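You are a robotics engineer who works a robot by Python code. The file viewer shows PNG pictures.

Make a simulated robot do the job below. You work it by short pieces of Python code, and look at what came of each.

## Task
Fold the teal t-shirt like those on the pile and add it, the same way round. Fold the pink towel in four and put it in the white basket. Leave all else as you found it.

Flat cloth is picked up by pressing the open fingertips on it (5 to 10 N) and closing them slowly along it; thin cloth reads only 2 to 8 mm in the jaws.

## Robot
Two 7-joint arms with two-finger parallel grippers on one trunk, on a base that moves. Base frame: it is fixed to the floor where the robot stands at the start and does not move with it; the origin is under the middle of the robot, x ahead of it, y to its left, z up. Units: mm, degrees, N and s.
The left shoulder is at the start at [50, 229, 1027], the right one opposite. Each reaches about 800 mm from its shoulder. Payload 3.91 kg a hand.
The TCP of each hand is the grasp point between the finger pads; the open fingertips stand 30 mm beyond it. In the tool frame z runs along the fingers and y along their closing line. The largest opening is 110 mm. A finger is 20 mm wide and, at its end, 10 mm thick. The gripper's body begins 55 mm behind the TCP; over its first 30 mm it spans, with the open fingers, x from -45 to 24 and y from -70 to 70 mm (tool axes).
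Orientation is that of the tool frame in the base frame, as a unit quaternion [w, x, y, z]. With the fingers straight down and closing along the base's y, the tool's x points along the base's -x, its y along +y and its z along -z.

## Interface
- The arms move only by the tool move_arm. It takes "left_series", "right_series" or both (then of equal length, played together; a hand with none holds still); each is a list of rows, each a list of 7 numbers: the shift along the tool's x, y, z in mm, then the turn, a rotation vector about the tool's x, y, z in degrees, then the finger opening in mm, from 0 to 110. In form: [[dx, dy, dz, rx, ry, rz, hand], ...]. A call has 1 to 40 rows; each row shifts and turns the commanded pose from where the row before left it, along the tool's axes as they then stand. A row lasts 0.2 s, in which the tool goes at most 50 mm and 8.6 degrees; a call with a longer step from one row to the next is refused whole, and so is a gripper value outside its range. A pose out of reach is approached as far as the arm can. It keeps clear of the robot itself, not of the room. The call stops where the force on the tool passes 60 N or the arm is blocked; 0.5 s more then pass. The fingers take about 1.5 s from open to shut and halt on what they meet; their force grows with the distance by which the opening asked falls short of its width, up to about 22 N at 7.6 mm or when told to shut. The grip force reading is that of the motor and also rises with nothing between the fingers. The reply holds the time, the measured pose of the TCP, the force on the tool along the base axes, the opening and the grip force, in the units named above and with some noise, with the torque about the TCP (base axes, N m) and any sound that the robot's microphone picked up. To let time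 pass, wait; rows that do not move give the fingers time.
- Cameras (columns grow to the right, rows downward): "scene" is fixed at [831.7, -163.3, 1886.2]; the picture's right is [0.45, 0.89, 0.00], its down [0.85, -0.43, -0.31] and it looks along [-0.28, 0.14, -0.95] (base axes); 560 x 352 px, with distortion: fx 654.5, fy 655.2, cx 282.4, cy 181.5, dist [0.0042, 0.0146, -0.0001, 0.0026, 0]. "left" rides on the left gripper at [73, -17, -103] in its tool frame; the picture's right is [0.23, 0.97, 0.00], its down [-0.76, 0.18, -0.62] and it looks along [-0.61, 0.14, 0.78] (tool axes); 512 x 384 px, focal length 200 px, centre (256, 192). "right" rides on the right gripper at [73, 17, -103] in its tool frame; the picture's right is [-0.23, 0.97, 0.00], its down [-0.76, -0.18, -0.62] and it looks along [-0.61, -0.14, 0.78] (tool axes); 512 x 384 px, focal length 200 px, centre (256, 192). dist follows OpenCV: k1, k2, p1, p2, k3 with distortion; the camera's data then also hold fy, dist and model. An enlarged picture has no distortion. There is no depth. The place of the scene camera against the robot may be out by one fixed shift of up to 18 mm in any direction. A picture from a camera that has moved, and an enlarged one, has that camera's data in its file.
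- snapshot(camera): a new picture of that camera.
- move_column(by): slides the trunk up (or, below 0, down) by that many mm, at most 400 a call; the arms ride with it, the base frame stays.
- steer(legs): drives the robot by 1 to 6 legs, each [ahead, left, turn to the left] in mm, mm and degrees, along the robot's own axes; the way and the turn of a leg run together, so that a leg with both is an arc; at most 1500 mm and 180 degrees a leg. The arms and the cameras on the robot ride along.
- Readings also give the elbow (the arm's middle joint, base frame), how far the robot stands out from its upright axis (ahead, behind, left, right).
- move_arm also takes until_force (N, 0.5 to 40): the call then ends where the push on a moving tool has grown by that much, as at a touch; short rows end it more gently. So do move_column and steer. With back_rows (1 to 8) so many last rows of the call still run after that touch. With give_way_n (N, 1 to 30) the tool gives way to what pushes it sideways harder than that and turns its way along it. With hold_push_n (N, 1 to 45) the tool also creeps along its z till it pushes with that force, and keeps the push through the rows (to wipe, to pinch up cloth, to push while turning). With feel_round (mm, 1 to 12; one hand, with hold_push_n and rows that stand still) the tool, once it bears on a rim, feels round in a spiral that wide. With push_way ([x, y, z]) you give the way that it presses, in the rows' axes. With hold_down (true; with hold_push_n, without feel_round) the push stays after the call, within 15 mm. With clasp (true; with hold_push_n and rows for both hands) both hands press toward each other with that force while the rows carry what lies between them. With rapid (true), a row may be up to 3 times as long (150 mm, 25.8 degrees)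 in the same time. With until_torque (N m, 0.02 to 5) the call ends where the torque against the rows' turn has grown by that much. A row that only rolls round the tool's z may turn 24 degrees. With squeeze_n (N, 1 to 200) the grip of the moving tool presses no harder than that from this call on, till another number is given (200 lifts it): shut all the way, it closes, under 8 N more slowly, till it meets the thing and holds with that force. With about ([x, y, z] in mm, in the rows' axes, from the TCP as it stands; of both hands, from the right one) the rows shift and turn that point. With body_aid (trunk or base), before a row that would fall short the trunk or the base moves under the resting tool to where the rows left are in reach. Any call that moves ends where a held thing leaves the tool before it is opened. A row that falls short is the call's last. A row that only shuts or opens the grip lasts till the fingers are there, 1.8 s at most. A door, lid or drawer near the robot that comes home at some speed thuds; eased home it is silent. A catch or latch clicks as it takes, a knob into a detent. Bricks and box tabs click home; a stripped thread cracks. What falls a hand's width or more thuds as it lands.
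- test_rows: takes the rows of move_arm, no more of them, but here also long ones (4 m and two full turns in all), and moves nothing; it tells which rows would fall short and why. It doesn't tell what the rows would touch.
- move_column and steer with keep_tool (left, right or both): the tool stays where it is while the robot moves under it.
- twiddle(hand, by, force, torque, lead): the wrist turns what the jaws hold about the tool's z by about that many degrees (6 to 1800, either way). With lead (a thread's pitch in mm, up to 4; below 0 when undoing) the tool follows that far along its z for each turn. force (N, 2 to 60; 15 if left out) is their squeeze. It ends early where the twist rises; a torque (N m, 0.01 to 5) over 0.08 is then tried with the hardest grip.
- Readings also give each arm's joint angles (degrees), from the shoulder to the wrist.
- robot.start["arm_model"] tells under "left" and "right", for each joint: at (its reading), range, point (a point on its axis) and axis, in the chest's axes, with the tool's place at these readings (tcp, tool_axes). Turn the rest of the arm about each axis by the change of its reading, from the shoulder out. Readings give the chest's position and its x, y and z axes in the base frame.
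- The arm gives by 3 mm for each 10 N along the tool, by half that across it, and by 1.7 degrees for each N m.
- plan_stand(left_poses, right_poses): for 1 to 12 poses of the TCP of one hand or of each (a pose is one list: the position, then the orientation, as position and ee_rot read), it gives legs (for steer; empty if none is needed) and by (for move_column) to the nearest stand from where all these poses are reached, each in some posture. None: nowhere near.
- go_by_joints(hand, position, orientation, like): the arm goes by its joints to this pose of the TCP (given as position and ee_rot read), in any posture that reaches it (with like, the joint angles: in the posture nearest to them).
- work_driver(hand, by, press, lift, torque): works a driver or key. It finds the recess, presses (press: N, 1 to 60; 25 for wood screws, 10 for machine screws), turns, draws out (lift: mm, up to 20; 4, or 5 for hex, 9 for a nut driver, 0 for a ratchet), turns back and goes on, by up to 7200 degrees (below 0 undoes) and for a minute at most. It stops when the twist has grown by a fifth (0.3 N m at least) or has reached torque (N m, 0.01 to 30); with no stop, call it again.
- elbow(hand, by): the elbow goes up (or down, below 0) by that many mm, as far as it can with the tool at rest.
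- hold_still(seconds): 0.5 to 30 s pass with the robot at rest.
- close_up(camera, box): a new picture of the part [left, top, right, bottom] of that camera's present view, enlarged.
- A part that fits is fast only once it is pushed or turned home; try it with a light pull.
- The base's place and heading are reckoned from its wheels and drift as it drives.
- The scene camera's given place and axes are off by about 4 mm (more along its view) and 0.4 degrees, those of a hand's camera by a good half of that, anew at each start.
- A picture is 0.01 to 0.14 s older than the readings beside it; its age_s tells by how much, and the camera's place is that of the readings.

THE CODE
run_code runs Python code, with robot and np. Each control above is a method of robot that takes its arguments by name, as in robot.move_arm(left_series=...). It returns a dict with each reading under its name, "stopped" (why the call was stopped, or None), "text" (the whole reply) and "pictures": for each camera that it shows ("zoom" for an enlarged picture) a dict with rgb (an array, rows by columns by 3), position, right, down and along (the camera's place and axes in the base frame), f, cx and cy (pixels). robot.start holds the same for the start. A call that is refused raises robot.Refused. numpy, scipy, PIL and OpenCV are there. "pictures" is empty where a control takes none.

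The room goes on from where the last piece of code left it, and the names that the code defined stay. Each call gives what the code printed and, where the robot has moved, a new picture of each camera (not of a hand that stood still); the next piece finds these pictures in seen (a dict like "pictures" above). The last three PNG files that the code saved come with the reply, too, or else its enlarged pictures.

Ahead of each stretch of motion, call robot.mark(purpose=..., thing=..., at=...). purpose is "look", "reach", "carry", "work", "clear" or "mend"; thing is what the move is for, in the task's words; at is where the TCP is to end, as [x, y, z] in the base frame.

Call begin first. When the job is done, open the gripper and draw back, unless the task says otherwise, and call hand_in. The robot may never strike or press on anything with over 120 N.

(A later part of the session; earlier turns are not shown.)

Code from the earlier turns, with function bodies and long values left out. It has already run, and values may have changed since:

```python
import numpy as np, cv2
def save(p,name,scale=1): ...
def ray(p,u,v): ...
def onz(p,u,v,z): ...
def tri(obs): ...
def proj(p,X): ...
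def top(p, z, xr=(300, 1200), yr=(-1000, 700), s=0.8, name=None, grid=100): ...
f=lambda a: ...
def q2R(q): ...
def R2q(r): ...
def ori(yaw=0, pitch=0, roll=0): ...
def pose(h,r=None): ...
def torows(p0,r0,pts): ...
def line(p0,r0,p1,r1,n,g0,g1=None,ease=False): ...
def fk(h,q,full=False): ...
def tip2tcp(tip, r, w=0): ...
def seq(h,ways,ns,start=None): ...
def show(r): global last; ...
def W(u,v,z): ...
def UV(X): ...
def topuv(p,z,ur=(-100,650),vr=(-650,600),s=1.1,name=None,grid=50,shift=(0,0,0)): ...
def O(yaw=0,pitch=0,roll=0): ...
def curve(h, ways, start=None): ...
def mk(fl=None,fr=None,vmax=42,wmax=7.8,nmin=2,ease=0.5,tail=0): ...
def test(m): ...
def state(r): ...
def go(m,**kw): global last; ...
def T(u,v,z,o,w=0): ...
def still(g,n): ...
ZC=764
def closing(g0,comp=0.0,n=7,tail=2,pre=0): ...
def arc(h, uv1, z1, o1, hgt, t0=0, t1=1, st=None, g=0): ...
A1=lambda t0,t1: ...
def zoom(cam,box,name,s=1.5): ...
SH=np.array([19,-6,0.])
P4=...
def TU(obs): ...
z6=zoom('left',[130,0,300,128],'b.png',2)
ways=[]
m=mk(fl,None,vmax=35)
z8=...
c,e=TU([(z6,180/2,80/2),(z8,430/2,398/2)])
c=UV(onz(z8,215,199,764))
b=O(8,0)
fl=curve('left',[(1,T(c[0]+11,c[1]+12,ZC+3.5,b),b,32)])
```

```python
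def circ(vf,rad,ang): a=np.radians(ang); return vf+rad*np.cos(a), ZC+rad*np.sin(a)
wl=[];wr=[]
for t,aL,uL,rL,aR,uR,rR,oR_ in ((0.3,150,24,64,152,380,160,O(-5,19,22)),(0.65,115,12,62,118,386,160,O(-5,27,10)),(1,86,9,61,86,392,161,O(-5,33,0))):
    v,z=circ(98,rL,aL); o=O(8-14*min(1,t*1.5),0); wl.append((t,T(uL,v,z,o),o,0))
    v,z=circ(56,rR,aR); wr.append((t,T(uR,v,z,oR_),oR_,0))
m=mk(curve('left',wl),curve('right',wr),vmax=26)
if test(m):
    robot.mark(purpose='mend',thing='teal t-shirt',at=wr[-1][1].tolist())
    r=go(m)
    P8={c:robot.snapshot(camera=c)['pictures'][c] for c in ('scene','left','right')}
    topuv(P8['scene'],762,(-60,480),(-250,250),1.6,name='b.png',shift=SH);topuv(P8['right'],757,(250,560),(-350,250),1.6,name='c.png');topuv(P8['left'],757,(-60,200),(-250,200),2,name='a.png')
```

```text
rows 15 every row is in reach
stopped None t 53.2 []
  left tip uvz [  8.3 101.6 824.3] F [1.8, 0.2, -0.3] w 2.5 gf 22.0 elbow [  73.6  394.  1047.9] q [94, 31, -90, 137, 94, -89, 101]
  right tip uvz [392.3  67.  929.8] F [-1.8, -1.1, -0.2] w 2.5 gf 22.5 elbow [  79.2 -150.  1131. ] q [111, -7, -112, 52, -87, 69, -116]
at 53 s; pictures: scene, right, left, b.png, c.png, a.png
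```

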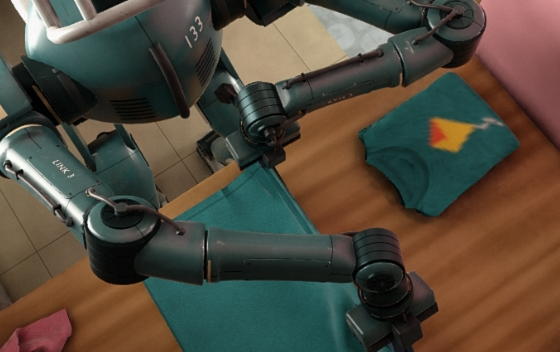

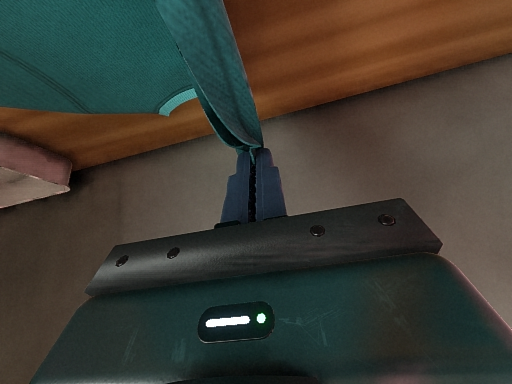

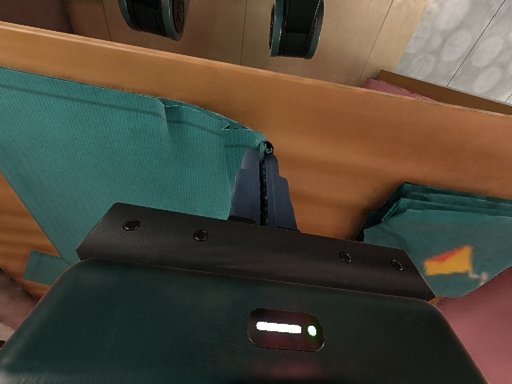

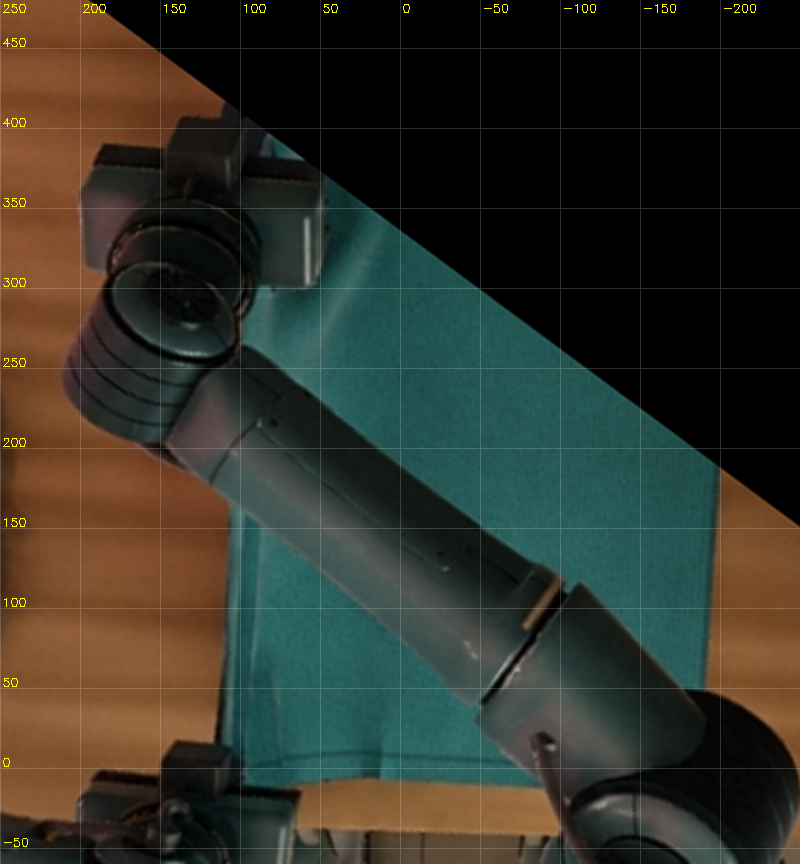

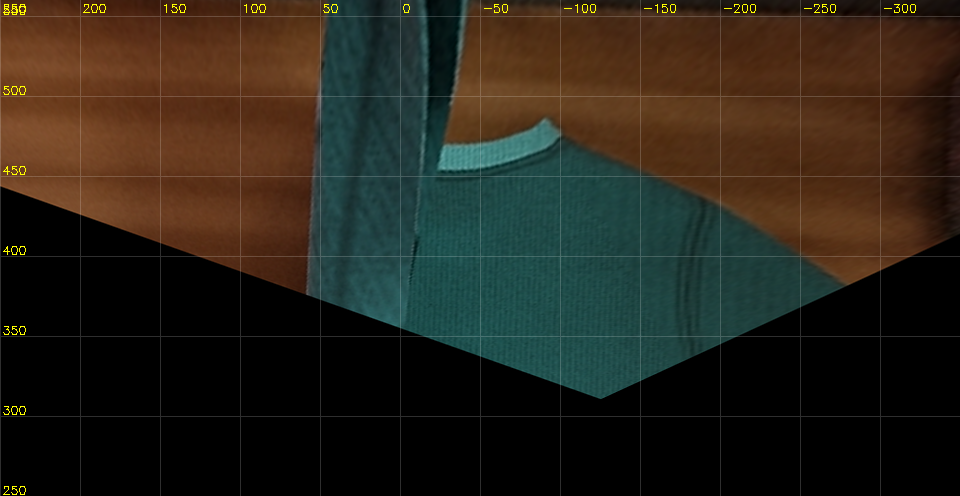

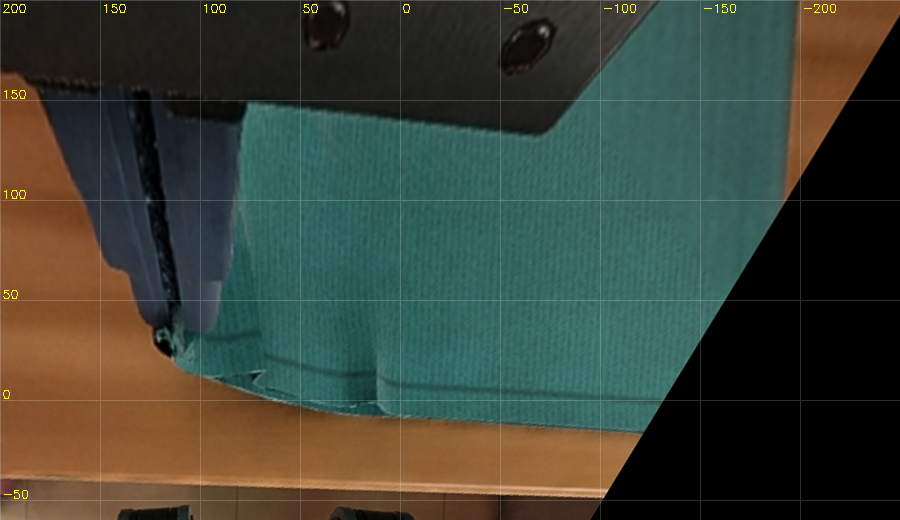

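```python
wl=[];wr=[]
for t,aa,uL,rL,uR,rR,oL_,oR_ in ((0.25,103,7,61,386,160,O(-4,0,3),O(-3,30,6)),(0.5,127,5,61,380,161,O(-4,0,8),O(-4,25,14)),(0.75,152,4,62,376,163,O(-4,0,14),O(-4,19,23)),(1,176.5,4,62,375,165,O(-4,0,20),O(-4,15,30))):
    v,z=circ(88,rL,min(aa,173)); wl.append((t,T(uL,v,z,oL_,2),oL_,0))
    v,z=circ(64,rR,aa); wr.append((t,T(uR,v,z,oR_,2),oR_,0))
m=mk(curve('left',wl),curve('right',wr),vmax=26)
if test(m):
    r=go(m)
    P9={c:robot.snapshot(camera=c)['pictures'][c] for c in ('scene','left','right')}
    topuv(P9['scene'],762,(-60,480),(-250,250),1.6,name='b.png',shift=SH);topuv(P9['right'],760,(250,560),(-350,250),1.6,name='c.png');zoom('left',[180,70,380,220],'a.png',1.5)
```

```text
rows 15 every row is in reach
stopped None t 57.3 []
  left tip uvz [  3.3  26.6 775.6] F [0.1, -0.2, 0.3] w 2.5 gf 22.1 elbow [ 106.2  227.  1037.9] q [93, -1, -100, 114, 96, -98, 111]
  right tip uvz [ 375.8 -100.2  782.5] F [-1.0, -0.5, 0.8] w 2.5 gf 22.6 elbow [  60.6 -359.2 1023.1] q [90, 33, -102, 70, -70, 48, -143]
at 57 s; pictures: scene, right, left, b.png, c.png, a.png
```

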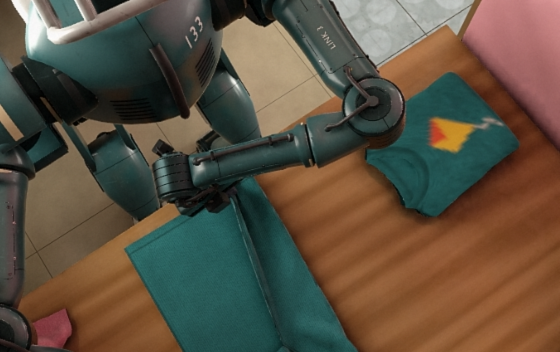

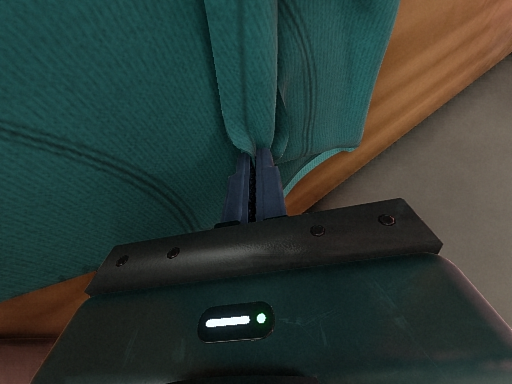

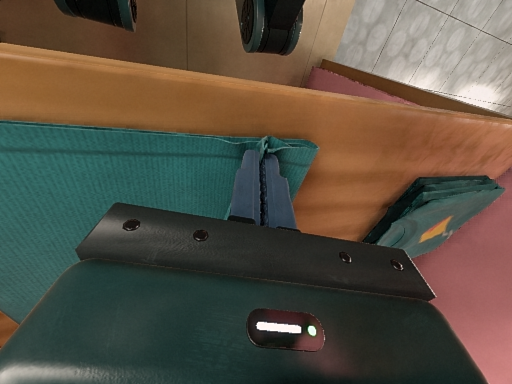

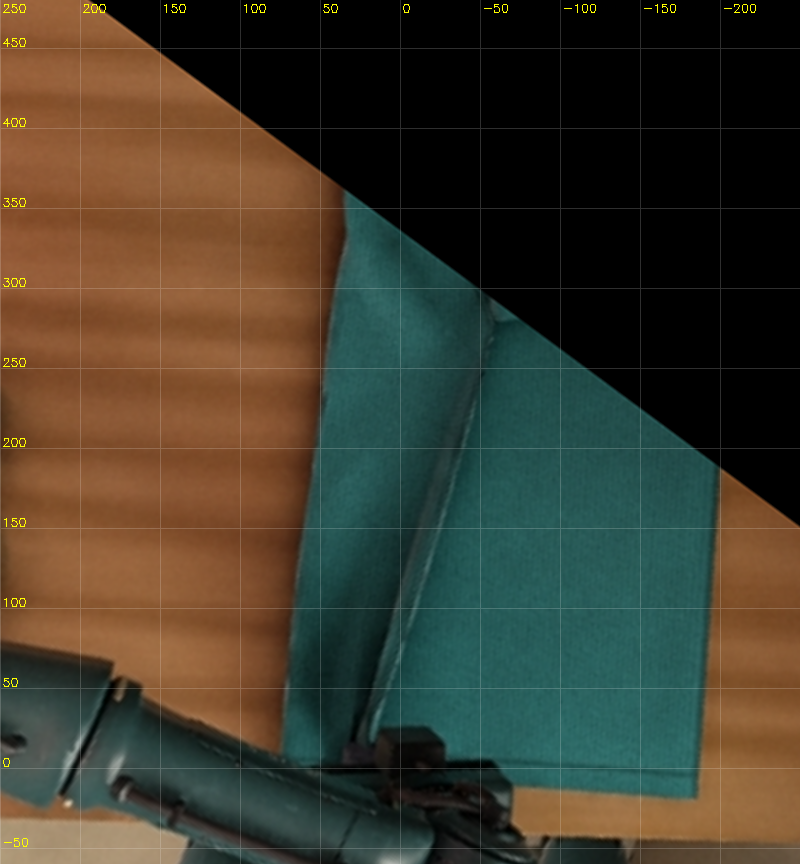

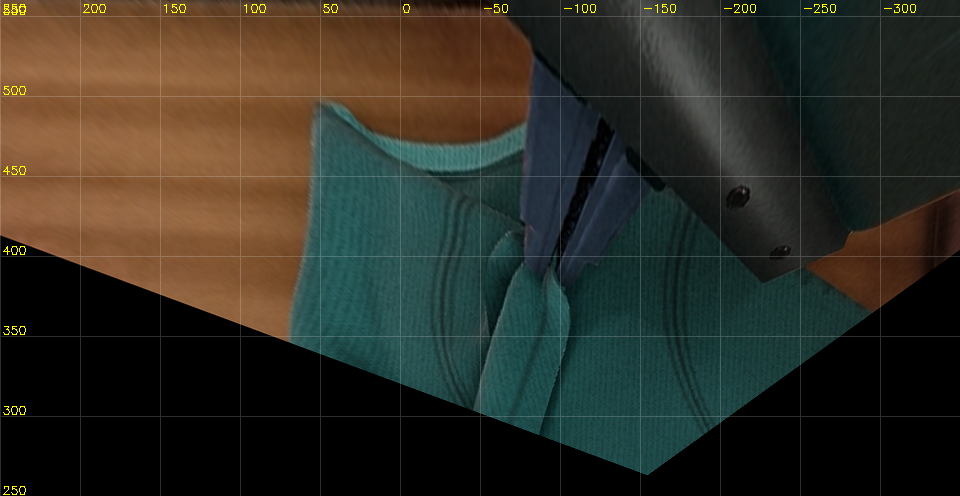

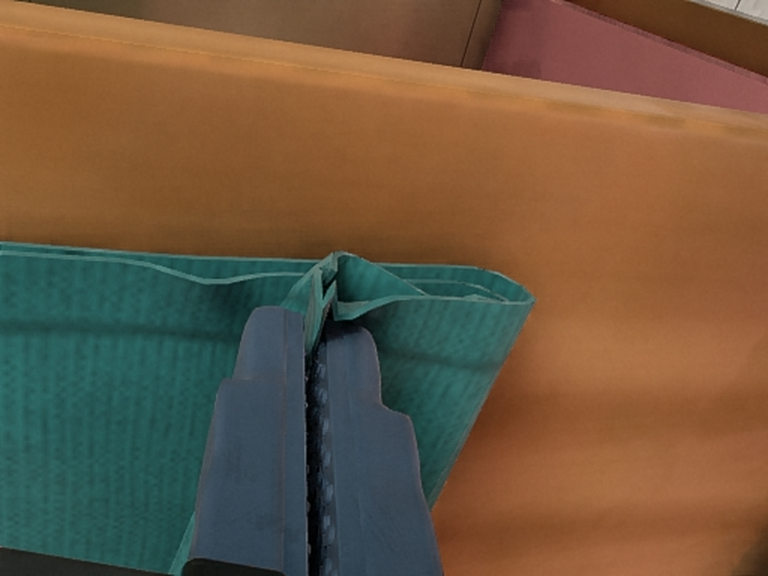

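```python
wl=[];wr=[]
for t,aa,uL,rL,uR,rR,oL_,oR_ in ((0.3,150,8,58,368,160,O(-4,0,13),O(-4,19,22)),(0.65,115,9,55,371,158,O(-4,0,6),O(-3,27,10)),(1,85,10,54,374,160,O(-3,0,0),O(-3,32,0))):
    v,z=circ(94,rL,aa); wl.append((t,T(uL,v,z,oL_,2),oL_,0))
    v,z=circ(74,rR,aa); wr.append((t,T(uR,v,z,oR_,2),oR_,0))
m=mk(curve('left',wl),curve('right',wr),vmax=28)
if test(m):
    robot.mark(purpose='mend',thing='teal t-shirt',at=wr[-1][1].tolist())
    r=go(m)
    P8={c:robot.snapshot(camera=c)['pictures'][c] for c in ('scene','left','right')}
    topuv(P8['scene'],762,(-60,480),(-250,250),1.6,name='b.png',shift=SH);topuv(P8['right'],757,(250,560),(-350,250),1.6,name='c.png');zoom('right',[130,0,370,180],'a.png',1.5)
```

```text
rows 14 every row is in reach
stopped None t 60.7 []
  left tip uvz [ 11.1  98.5 817.4] F [0.3, 0.1, -0.4] w 2.5 gf 22.0 elbow [  74.4  393.3 1046. ] q [94, 31, -91, 136, 93, -88, 102]
  right tip uvz [373.5  87.6 928.1] F [-0.3, -1.1, 0.5] w 2.5 gf 22.4 elbow [  76.8 -146.6 1133.9] q [112, -8, -111, 55, -87, 69, -114]
at 61 s; pictures: scene, right, left, b.png, c.png, a.png
```

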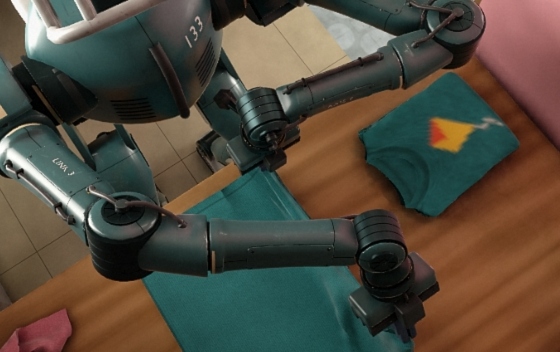

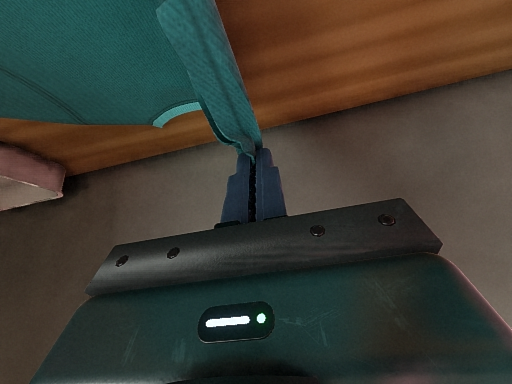

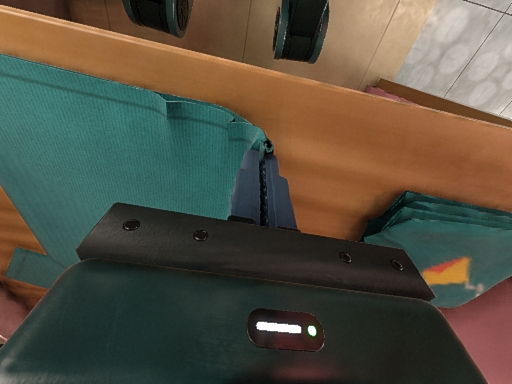

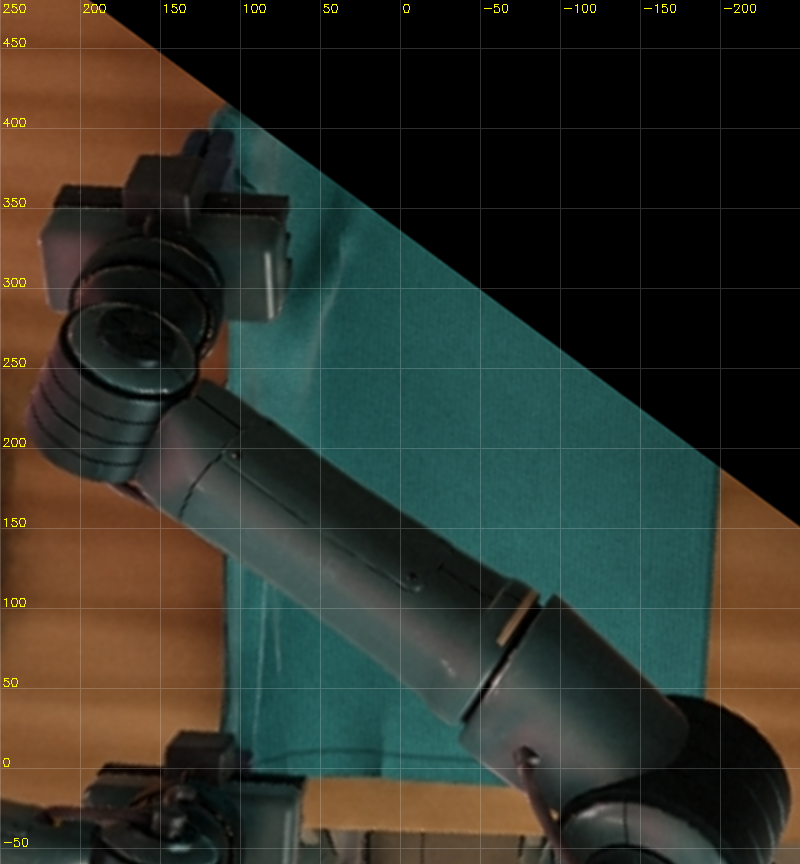

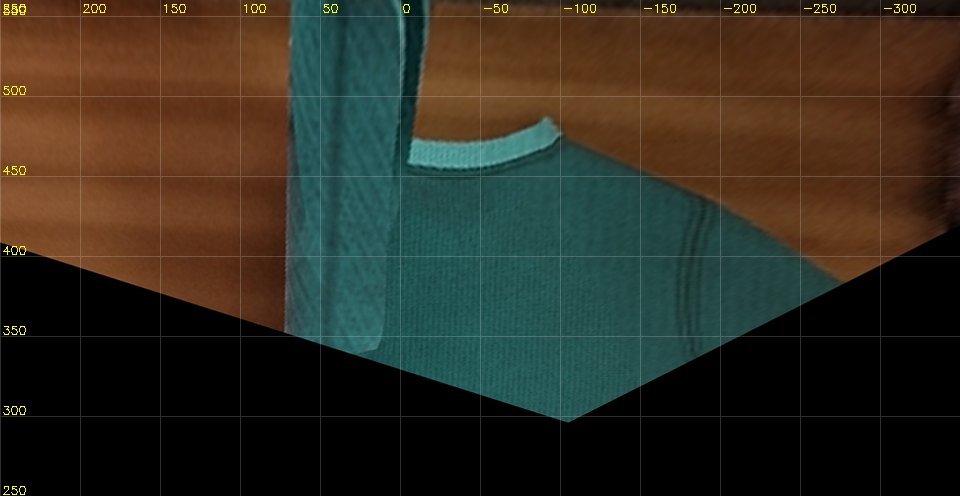

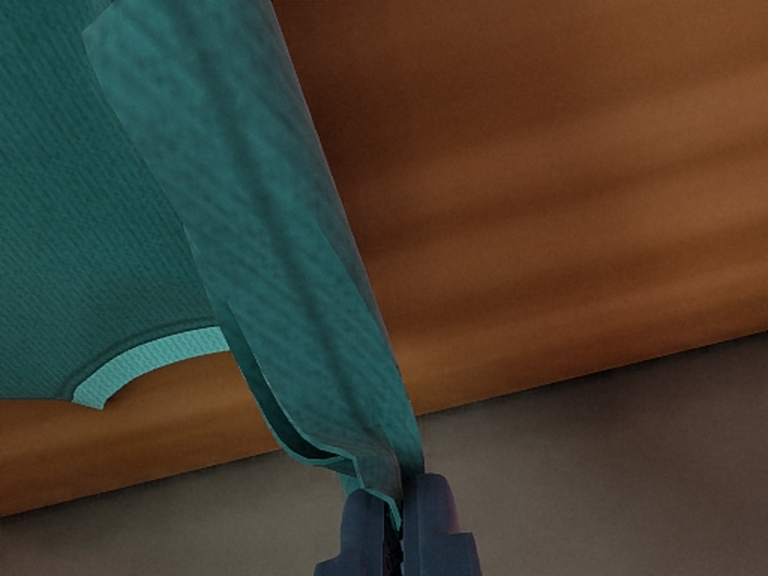

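```python
wl=[];wr=[]
for t,aa,aL,uL,rL,uR,rR,oL_,oR_ in ((0.25,103,102,10,52,373,160,O(-3,0,3),O(-3,30,6)),(0.5,127,124,9,50,370,159,O(-3,0,8),O(-3,25,14)),(0.75,152,147,8,49,367,158,O(-3,0,14),O(-3,19,23)),(1,176,169,8,48,366,158,O(-3,0,20),O(-3,15,30))):
    v,z=circ(92,rL,aL); wl.append((t,T(uL,v,z,oL_,2),oL_,0))
    v,z=circ(72,rR,aa); wr.append((t,T(uR,v,z,oR_,2),oR_,0))
m=mk(curve('left',wl),curve('right',wr),vmax=28)
if test(m):
    r=go(m)
    P9={c:robot.snapshot(camera=c)['pictures'][c] for c in ('scene','left','right')}
    topuv(P9['scene'],762,(-60,480),(-250,250),1.6,name='b.png',shift=SH);topuv(P9['right'],762,(250,560),(-350,250),1.6,name='c.png');zoom('left',[180,70,380,220],'a.png',1.5)
```

```text
rows 14 every row is in reach
stopped None t 64.5 []
  left tip uvz [  8.4  45.  776.9] F [0.1, -0.2, 0.4] w 2.5 gf 21.8 elbow [ 107.4  246.1 1041. ] q [93, 3, -101, 116, 95, -98, 111]
  right tip uvz [367.3 -86.  782.9] F [0.0, -0.3, 0.6] w 2.5 gf 21.9 elbow [  62.4 -355.2 1027. ] q [91, 32, -103, 72, -70, 48, -142]
at 65 s; pictures: scene, right, left, b.png, c.png, a.png
```

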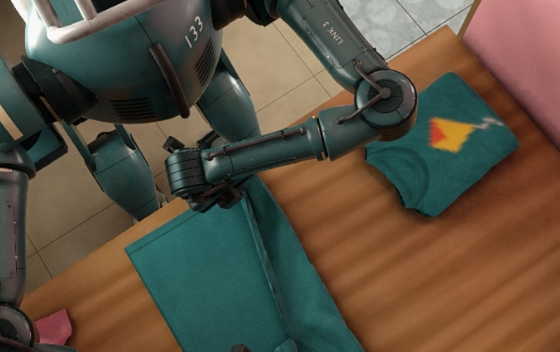

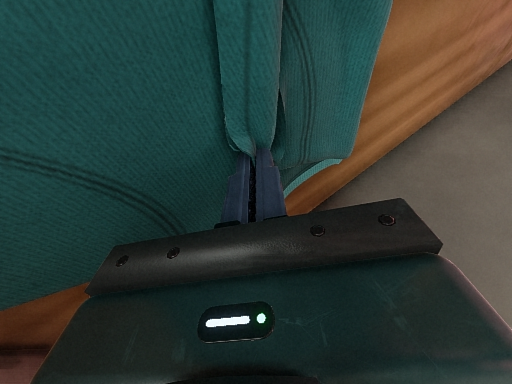

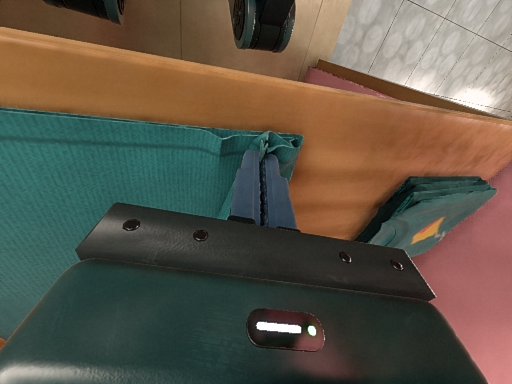

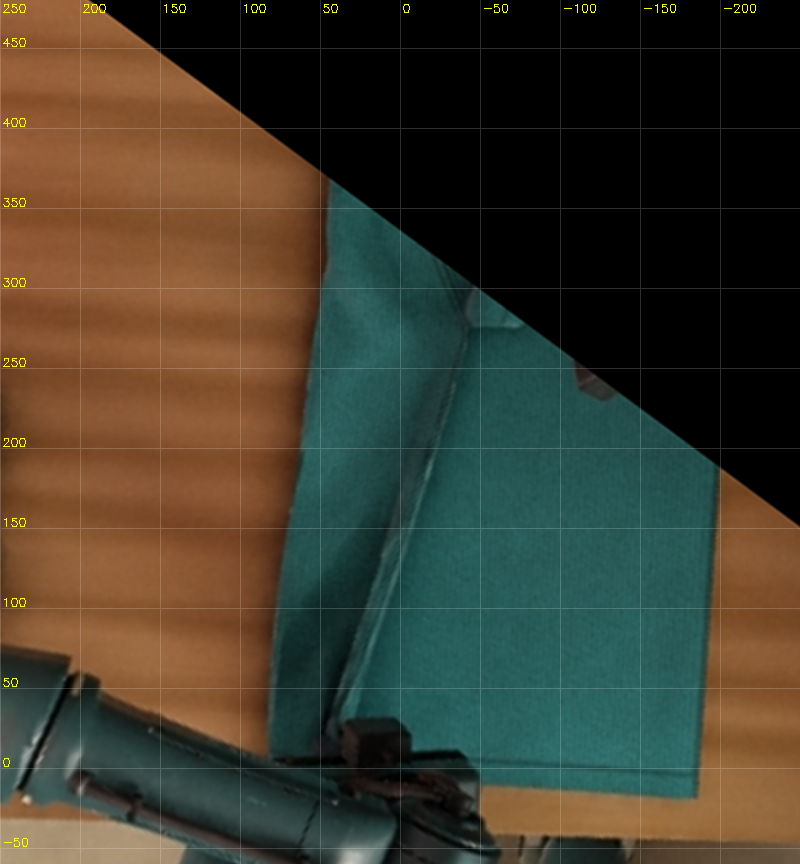

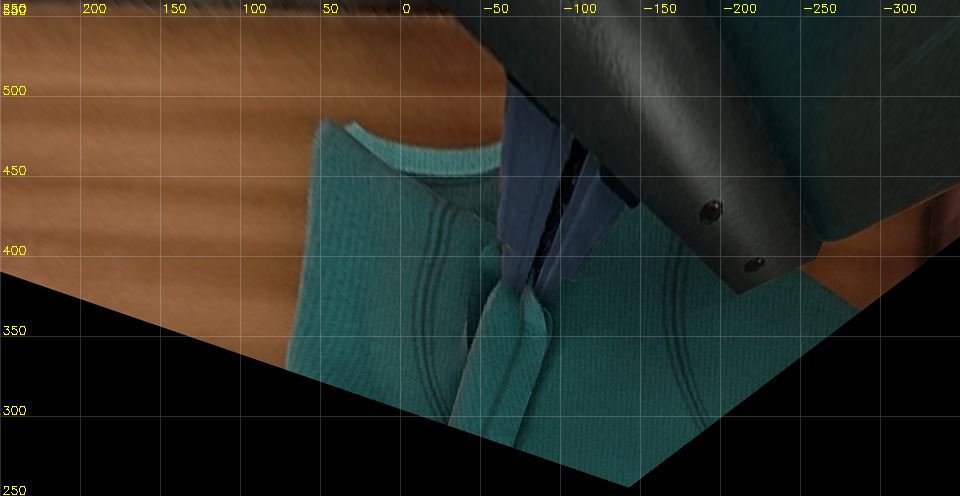

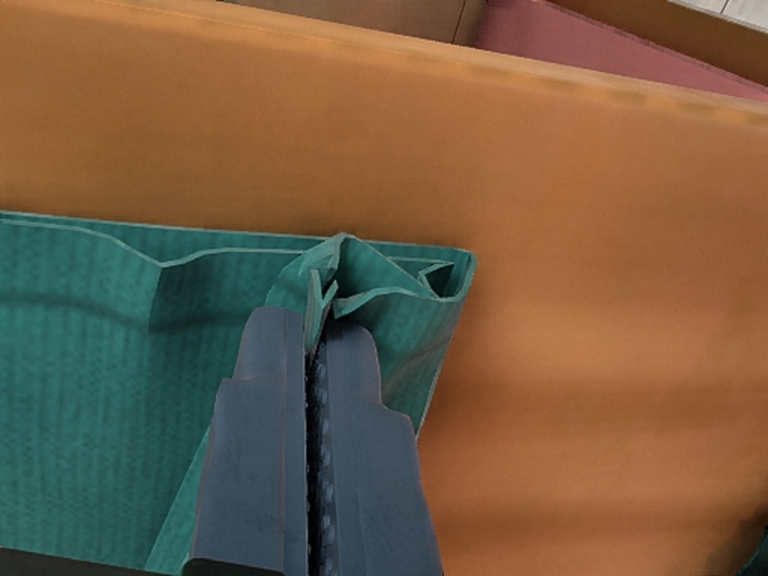

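```python
def slope(h,ways):
    return curve(h,[(t,T(u,v,ZC+z,o,2),o,0) for t,u,v,z,o in ways])
fl=slope('left',[(0.5,9,72,36,O(-3,0,10)),(1,10,98,55,O(-3,0,0))])
fr=slope('right',[(0.5,371,-2,95,O(-3,25,15)),(1,376,84,162,O(-3,32,0))])
m=mk(fl,fr,vmax=30)
if test(m):
    robot.mark(purpose='mend',thing='teal t-shirt',at=T(368,-84,ZC+10,O(-3,15,30)).tolist())
    r=go(m)
    fl=slope('left',[(0.33,9,80,41,O(-3,0,6)),(0.67,8,62,26,O(-3,0,13)),(1,8,44,9,O(-3,0,20))])
    fr=slope('right',[(0.33,374,27,112,O(-3,27,10)),(0.67,371,-29,60,O(-3,21,20)),(1,368,-84,10,O(-3,15,30))])
    r=go(mk(fl,fr,vmax=24))
    P9={c:robot.snapshot(camera=c)['pictures'][c] for c in ('scene','left','right')}
    topuv(P9['scene'],762,(-60,480),(-250,250),1.6,name='b.png',shift=SH);topuv(P9['right'],762,(250,560),(-350,250),1.6,name='c.png');zoom('left',[180,70,380,220],'a.png',1.5)
```

```text
rows 10 every row is in reach
stopped None t 67.1 []
  left tip uvz [  9.6  97.9 819.3] F [0.2, 0.3, -0.5] w 2.5 gf 22.1 elbow [  75.   390.9 1047. ] q [94, 30, -91, 136, 93, -88, 104]
  right tip uvz [374.9  84.5 932.2] F [-0.7, -1.1, 0.3] w 2.5 gf 21.5 elbow [  76.1 -149.6 1138.9] q [113, -7, -112, 55, -86, 68, -114]
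stopped None t 70.7 []
  left tip uvz [  7.9  44.1 776.8] F [-0.3, 0.3, 0.0] w 2.5 gf 21.9 elbow [ 107.6  246.3 1041.9] q [93, 3, -101, 117, 95, -98, 111]
  right tip uvz [367.4 -84.3 781.8] F [-0.1, -0.1, 0.3] w 2.5 gf 22.3 elbow [  62.1 -355.2 1024.1] q [90, 32, -102, 72, -72, 48, -141]
at 71 s; pictures: scene, b.png, c.png, a.png
```

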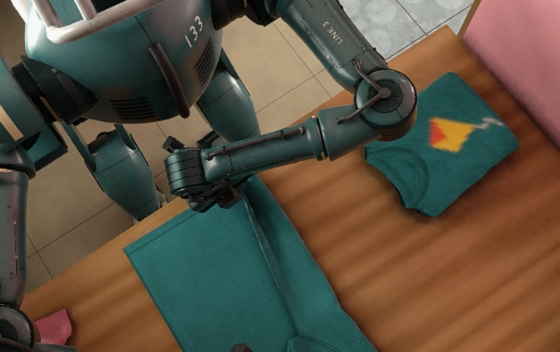

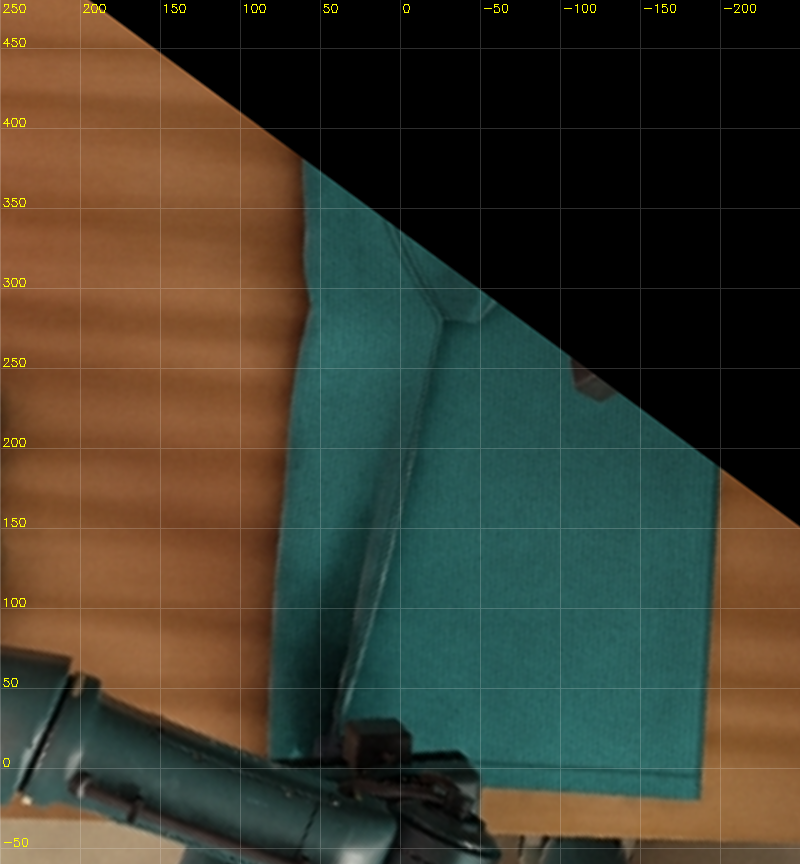

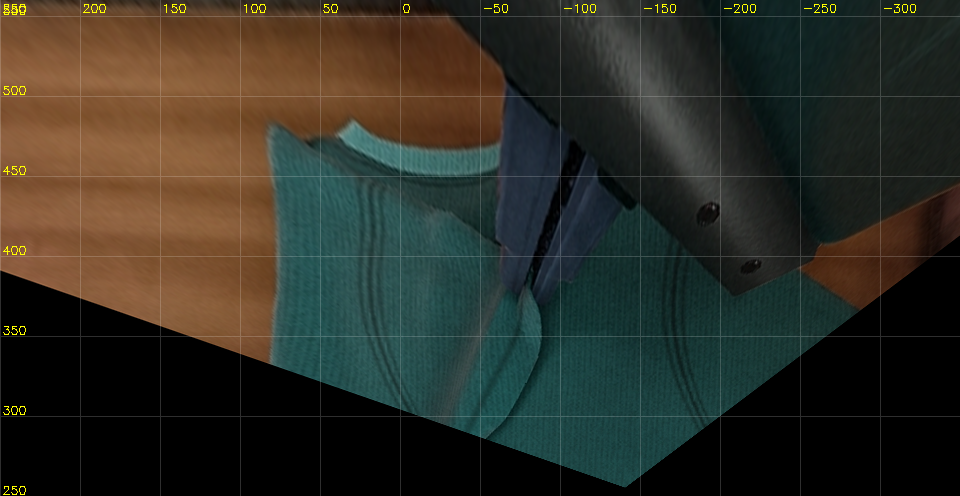

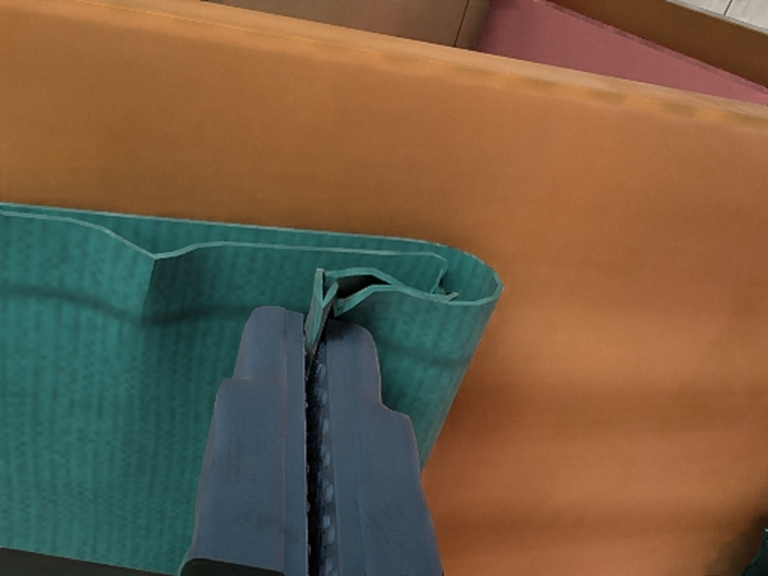

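```python
robot.mark(purpose='clear',thing='teal t-shirt',at=T(366,-125,ZC+60,O(-3,12,20)).tolist())
fl=curve('left',[(0.4,T(8,38,ZC+12,O(-3,0,20),2),O(-3,0,20),20),(0.7,T(8,20,ZC+24,O(-3,0,15),2),O(-3,0,15),26),(1,T(8,-15,ZC+55,O(-3,0,8)),O(-3,0,8),32)])
fr=curve('right',[(0.4,T(368,-90,ZC+13,O(-3,15,30),2),O(-3,15,30),18),(0.7,T(367,-110,ZC+28,O(-3,14,25),2),O(-3,14,25),24),(1,T(362,-150,ZC+65,O(-3,12,16)),O(-3,12,16),30)])
r=go(mk(fl,fr,nmin=9,ease=0.2))
P10={c:robot.snapshot(camera=c)['pictures'][c] for c in ('scene','left','right')}
topuv(P10['right'],758,(220,560),(-420,130),2.2,name='a.png');zoom('left',[180,50,420,230],'b.png',1.5)
zb=zoom('right',[0,60,240,300],'c.png',2)
```

```text
stopped None t 73.7 []
  left tip uvz [  8.3 -14.4 818.7] F [-0.2, 0.1, -0.3] w 31.7 gf 0.0 elbow [ 105.5  236.3 1051.9] q [95, 1, -92, 114, 97, -95, 110]
  right tip uvz [ 362.5 -150.6  831.2] F [-0.1, -0.1, 0.0] w 29.9 gf 0.0 elbow [  56.6 -359.3 1069. ] q [100, 33, -106, 70, -72, 64, -143]
at 74 s; pictures: scene, right, left, a.png, b.png, c.png
```

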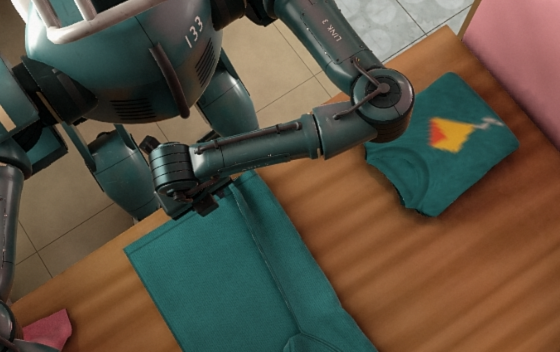

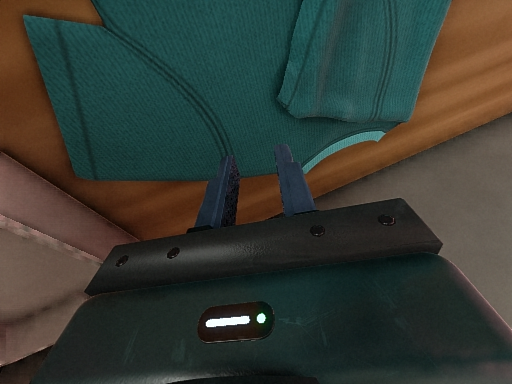

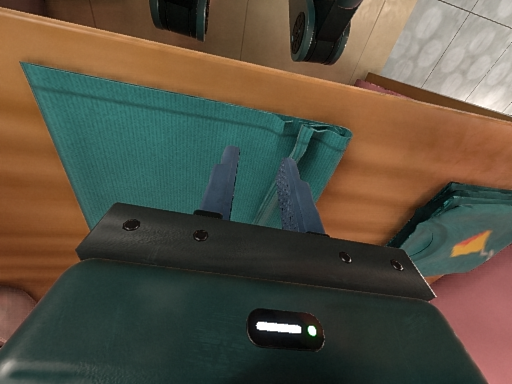

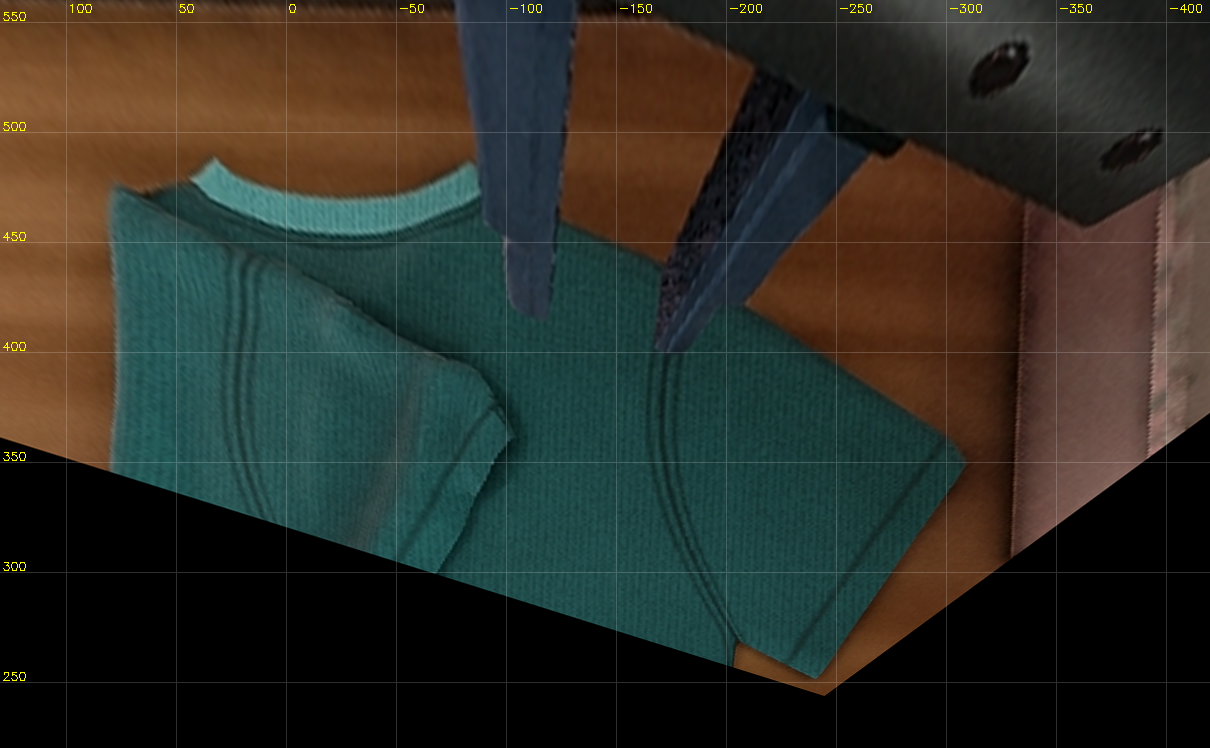

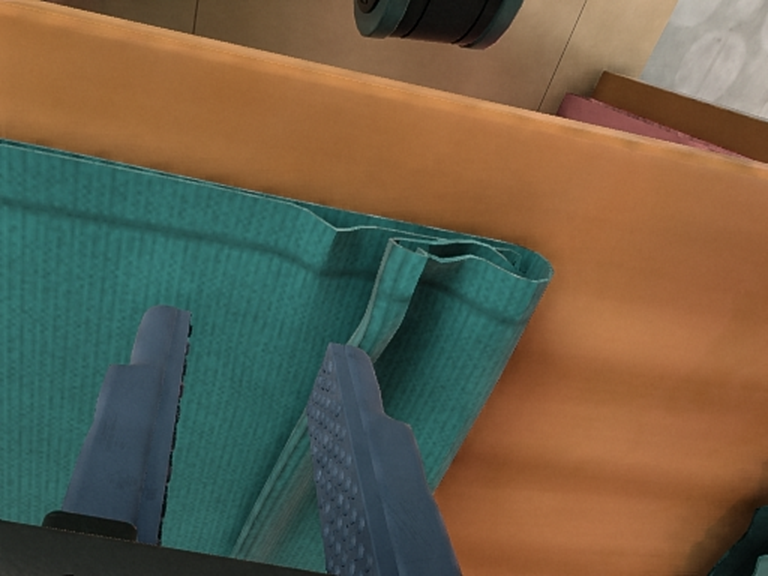

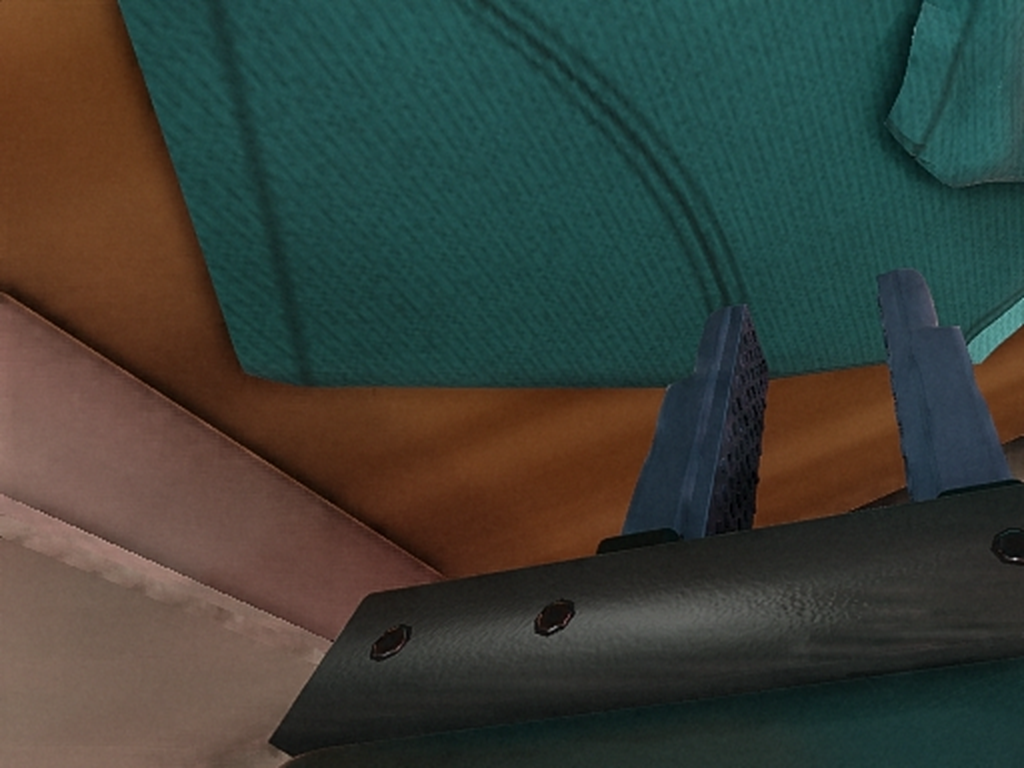

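```python
for z in (805,810,815,820,825,830):
    print(z,UV(onz(zb,0,492/2,z))[:2],UV(onz(zb,330/2,640/2,z))[:2],'|',UV(onz(P4['right'],150/2,237/2,z))[:2],UV(onz(P4['right'],360/2,440/2,z))[:2])
print('hem R',[UV(onz(P10['left'],20.5,62,z)) for z in (754,758,762)],'fold',UV(onz(P10['left'],352,135,764)))
print('scene hem R',UV(onz(P10['scene'],124,248.5,762)+SH))
# finger outline
p,o=pose('right')
for zz in (30,10,0,-20,-40):
    print(zz,[np.round(np.array(proj(zb,p+o.apply([10,-15-t,zz]))[:2])*2) for t in (0,10,20)])
```

```text
805 [ 330.  -333.9] [ 421.4 -338.1] | [ 304.4 -333.3] [ 406.  -324.1]
810 [ 327.6 -327.8] [ 415.8 -331.8] | [ 303.1 -328.4] [ 400.1 -319.6]
815 [ 325.3 -321.7] [ 410.2 -325.5] | [ 301.8 -323.6] [ 394.2 -315.2]
820 [ 322.9 -315.5] [ 404.6 -319.3] | [ 300.5 -318.7] [ 388.2 -310.8]
825 [ 320.5 -309.4] [ 399. -313.] | [ 299.2 -313.9] [ 382.3 -306.3]
830 [ 318.2 -303.3] [ 393.4 -306.7] | [ 297.9 -309. ] [ 376.4 -301.9]
hem R [array([ -20.2, -185.3,  754. ]), array([ -21.1, -182.5,  758. ]), array([ -22. , -179.6,  762. ])] fold [  0.9  97.  764. ]
scene hem R [ -17.9 -184.7  762. ]
30 [array([747., 298.]), array([706., 307.]), array([665., 316.])]
10 [array([739., 344.]), array([692., 354.]), array([647., 363.])]
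0 [array([733., 371.]), array([684., 381.]), array([637., 391.])]
-20 [array([721., 438.]), array([665., 448.]), array([610., 458.])]
-40 [array([704., 527.]), array([639., 538.]), array([576., 548.])]
at 74 s; pictures: none, as the robot has not moved
```

```python
oL=O(-3,0,2); oR=O(-3,6,2)
fl=curve('left',[(0.6,T(0,-125,ZC+55,O(-3,0,4)),O(-3,0,4),32),(1,T(-6,-169,ZC+18,oL),oL,32)])
fr=curve('right',[(0.65,T(362,-262,ZC+55,O(-3,7,4)),O(-3,7,4),36),(1,T(364,-279,ZC+18,oR),oR,38)])
m=mk(fl,fr,vmax=32)
if test(m):
    robot.mark(purpose='reach',thing='teal t-shirt',at=T(364,-280,ZC,oR).tolist())
    r=go(m)
    za=zoom('right',[150,90,330,225],'a.png',2); zb2=zoom('left',[170,80,330,200],'b.png',2)
```

```text
rows 7 every row is in reach
stopped None t 75.6 []
  left tip uvz [  -6.1 -169.1  782.4] F [-0.1, 0.4, 0.0] w 31.7 gf 0.0 elbow [  73.7  112.9 1025.9] q [90, -23, -95, 86, 91, -87, 106]
  right tip uvz [ 363.7 -278.7  783.3] F [-0.2, 0.0, 0.1] w 35.6 gf 0.0 elbow [  54.5 -364.9 1056. ] q [97, 34, -112, 57, -76, 72, -157]
at 76 s; pictures: scene, right, left, a.png, b.png
```

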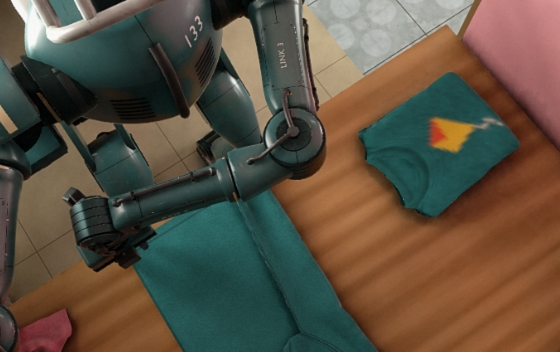

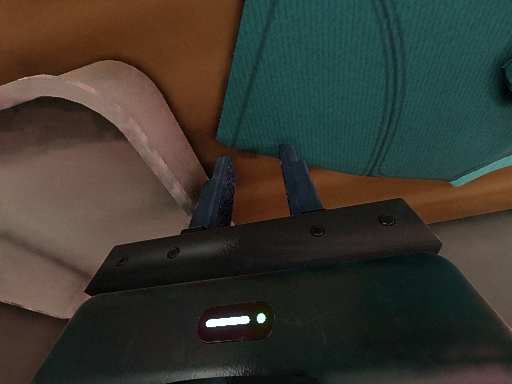

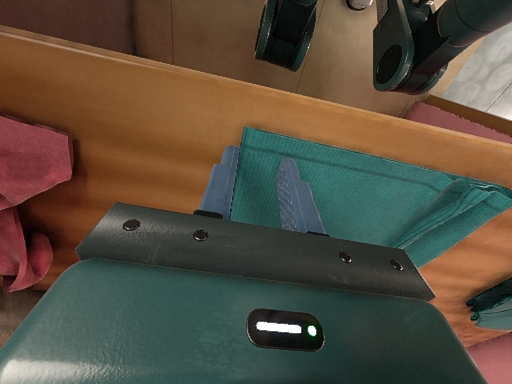

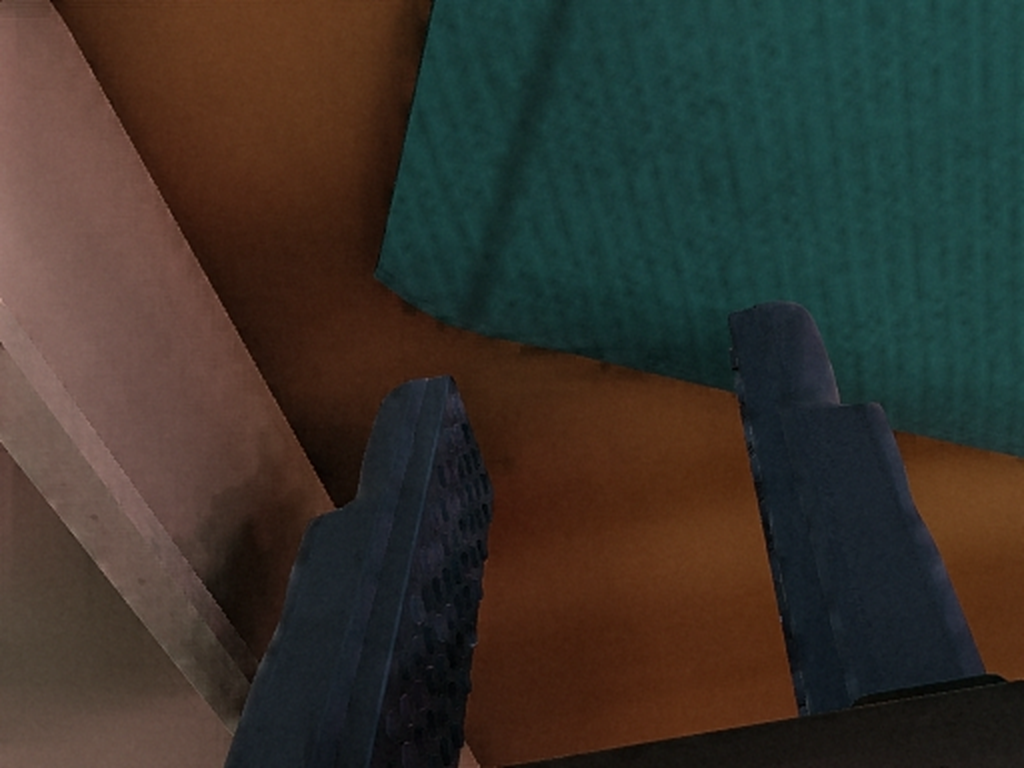

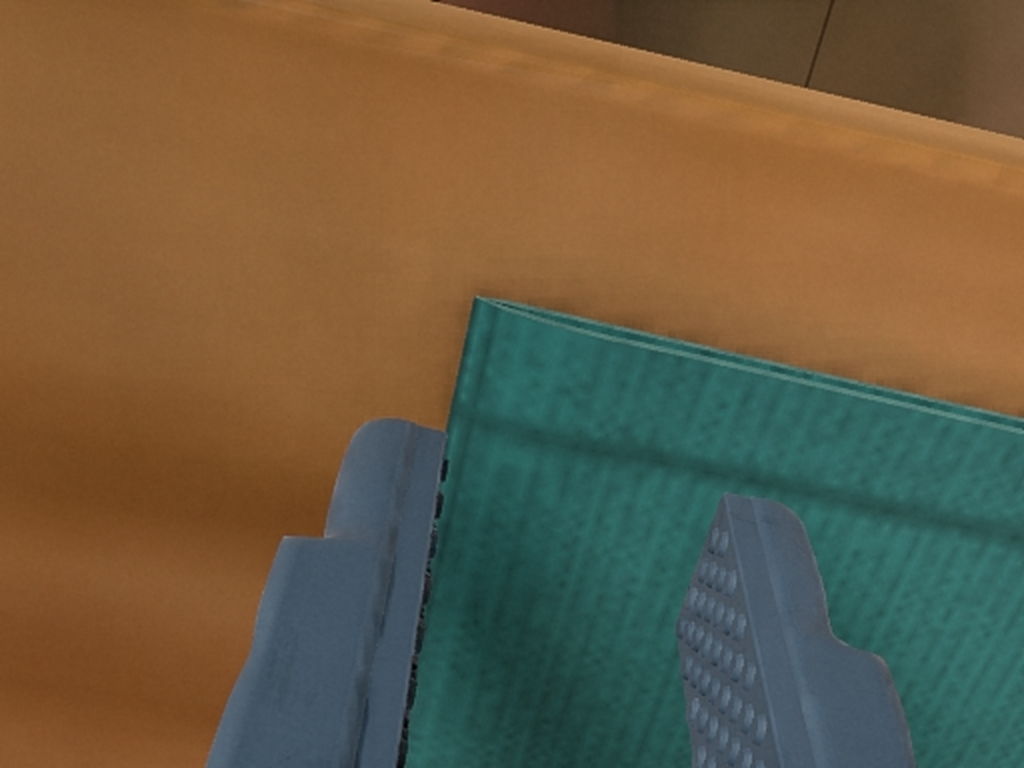

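```python
for z in (756,760,764):
    print(z,'sleeve C',UV(onz(za,374/2,274/2,z))[:2],'seam',UV(onz(za,470/2,332/2,z))[:2],UV(onz(za,720/2,388/2,z))[:2],'hem',UV(onz(zb2,475/2,297/2,z))[:2],UV(onz(zb2,408/2,765/2,z))[:2])
for z in (812,816,820): print('rim',z,UV(onz(za,0,298/2,z))[:2],UV(onz(za,258/2,655/2,z))[:2])
print(TU([(za,374/2,274/2),(zb,243/2,372/2)]))
```

```text
756 sleeve C [ 350.2 -308. ] seam [ 363.7 -298.3] [ 386.  -263.9] hem [ -20.  -180.8] [  58.9 -180.5]
760 sleeve C [ 348.3 -306.8] seam [ 361.4 -297.3] [ 383.1 -263.8] hem [ -21.4 -180.9] [  55.4 -180.7]
764 sleeve C [ 346.4 -305.5] seam [ 359.1 -296.3] [ 380.3 -263.8] hem [ -22.9 -181.1] [  52.  -180.8]
rim 812 [ 315.  -323.9] [ 366.1 -325.2]
rim 816 [ 313.4 -321.2] [ 362.4 -322.5]
rim 820 [ 311.9 -318.6] [ 358.7 -319.9]
(array([ 347.8, -306.2,  761.7]), [0.3, 0.3])
at 76 s; pictures: none, as the robot has not moved
```

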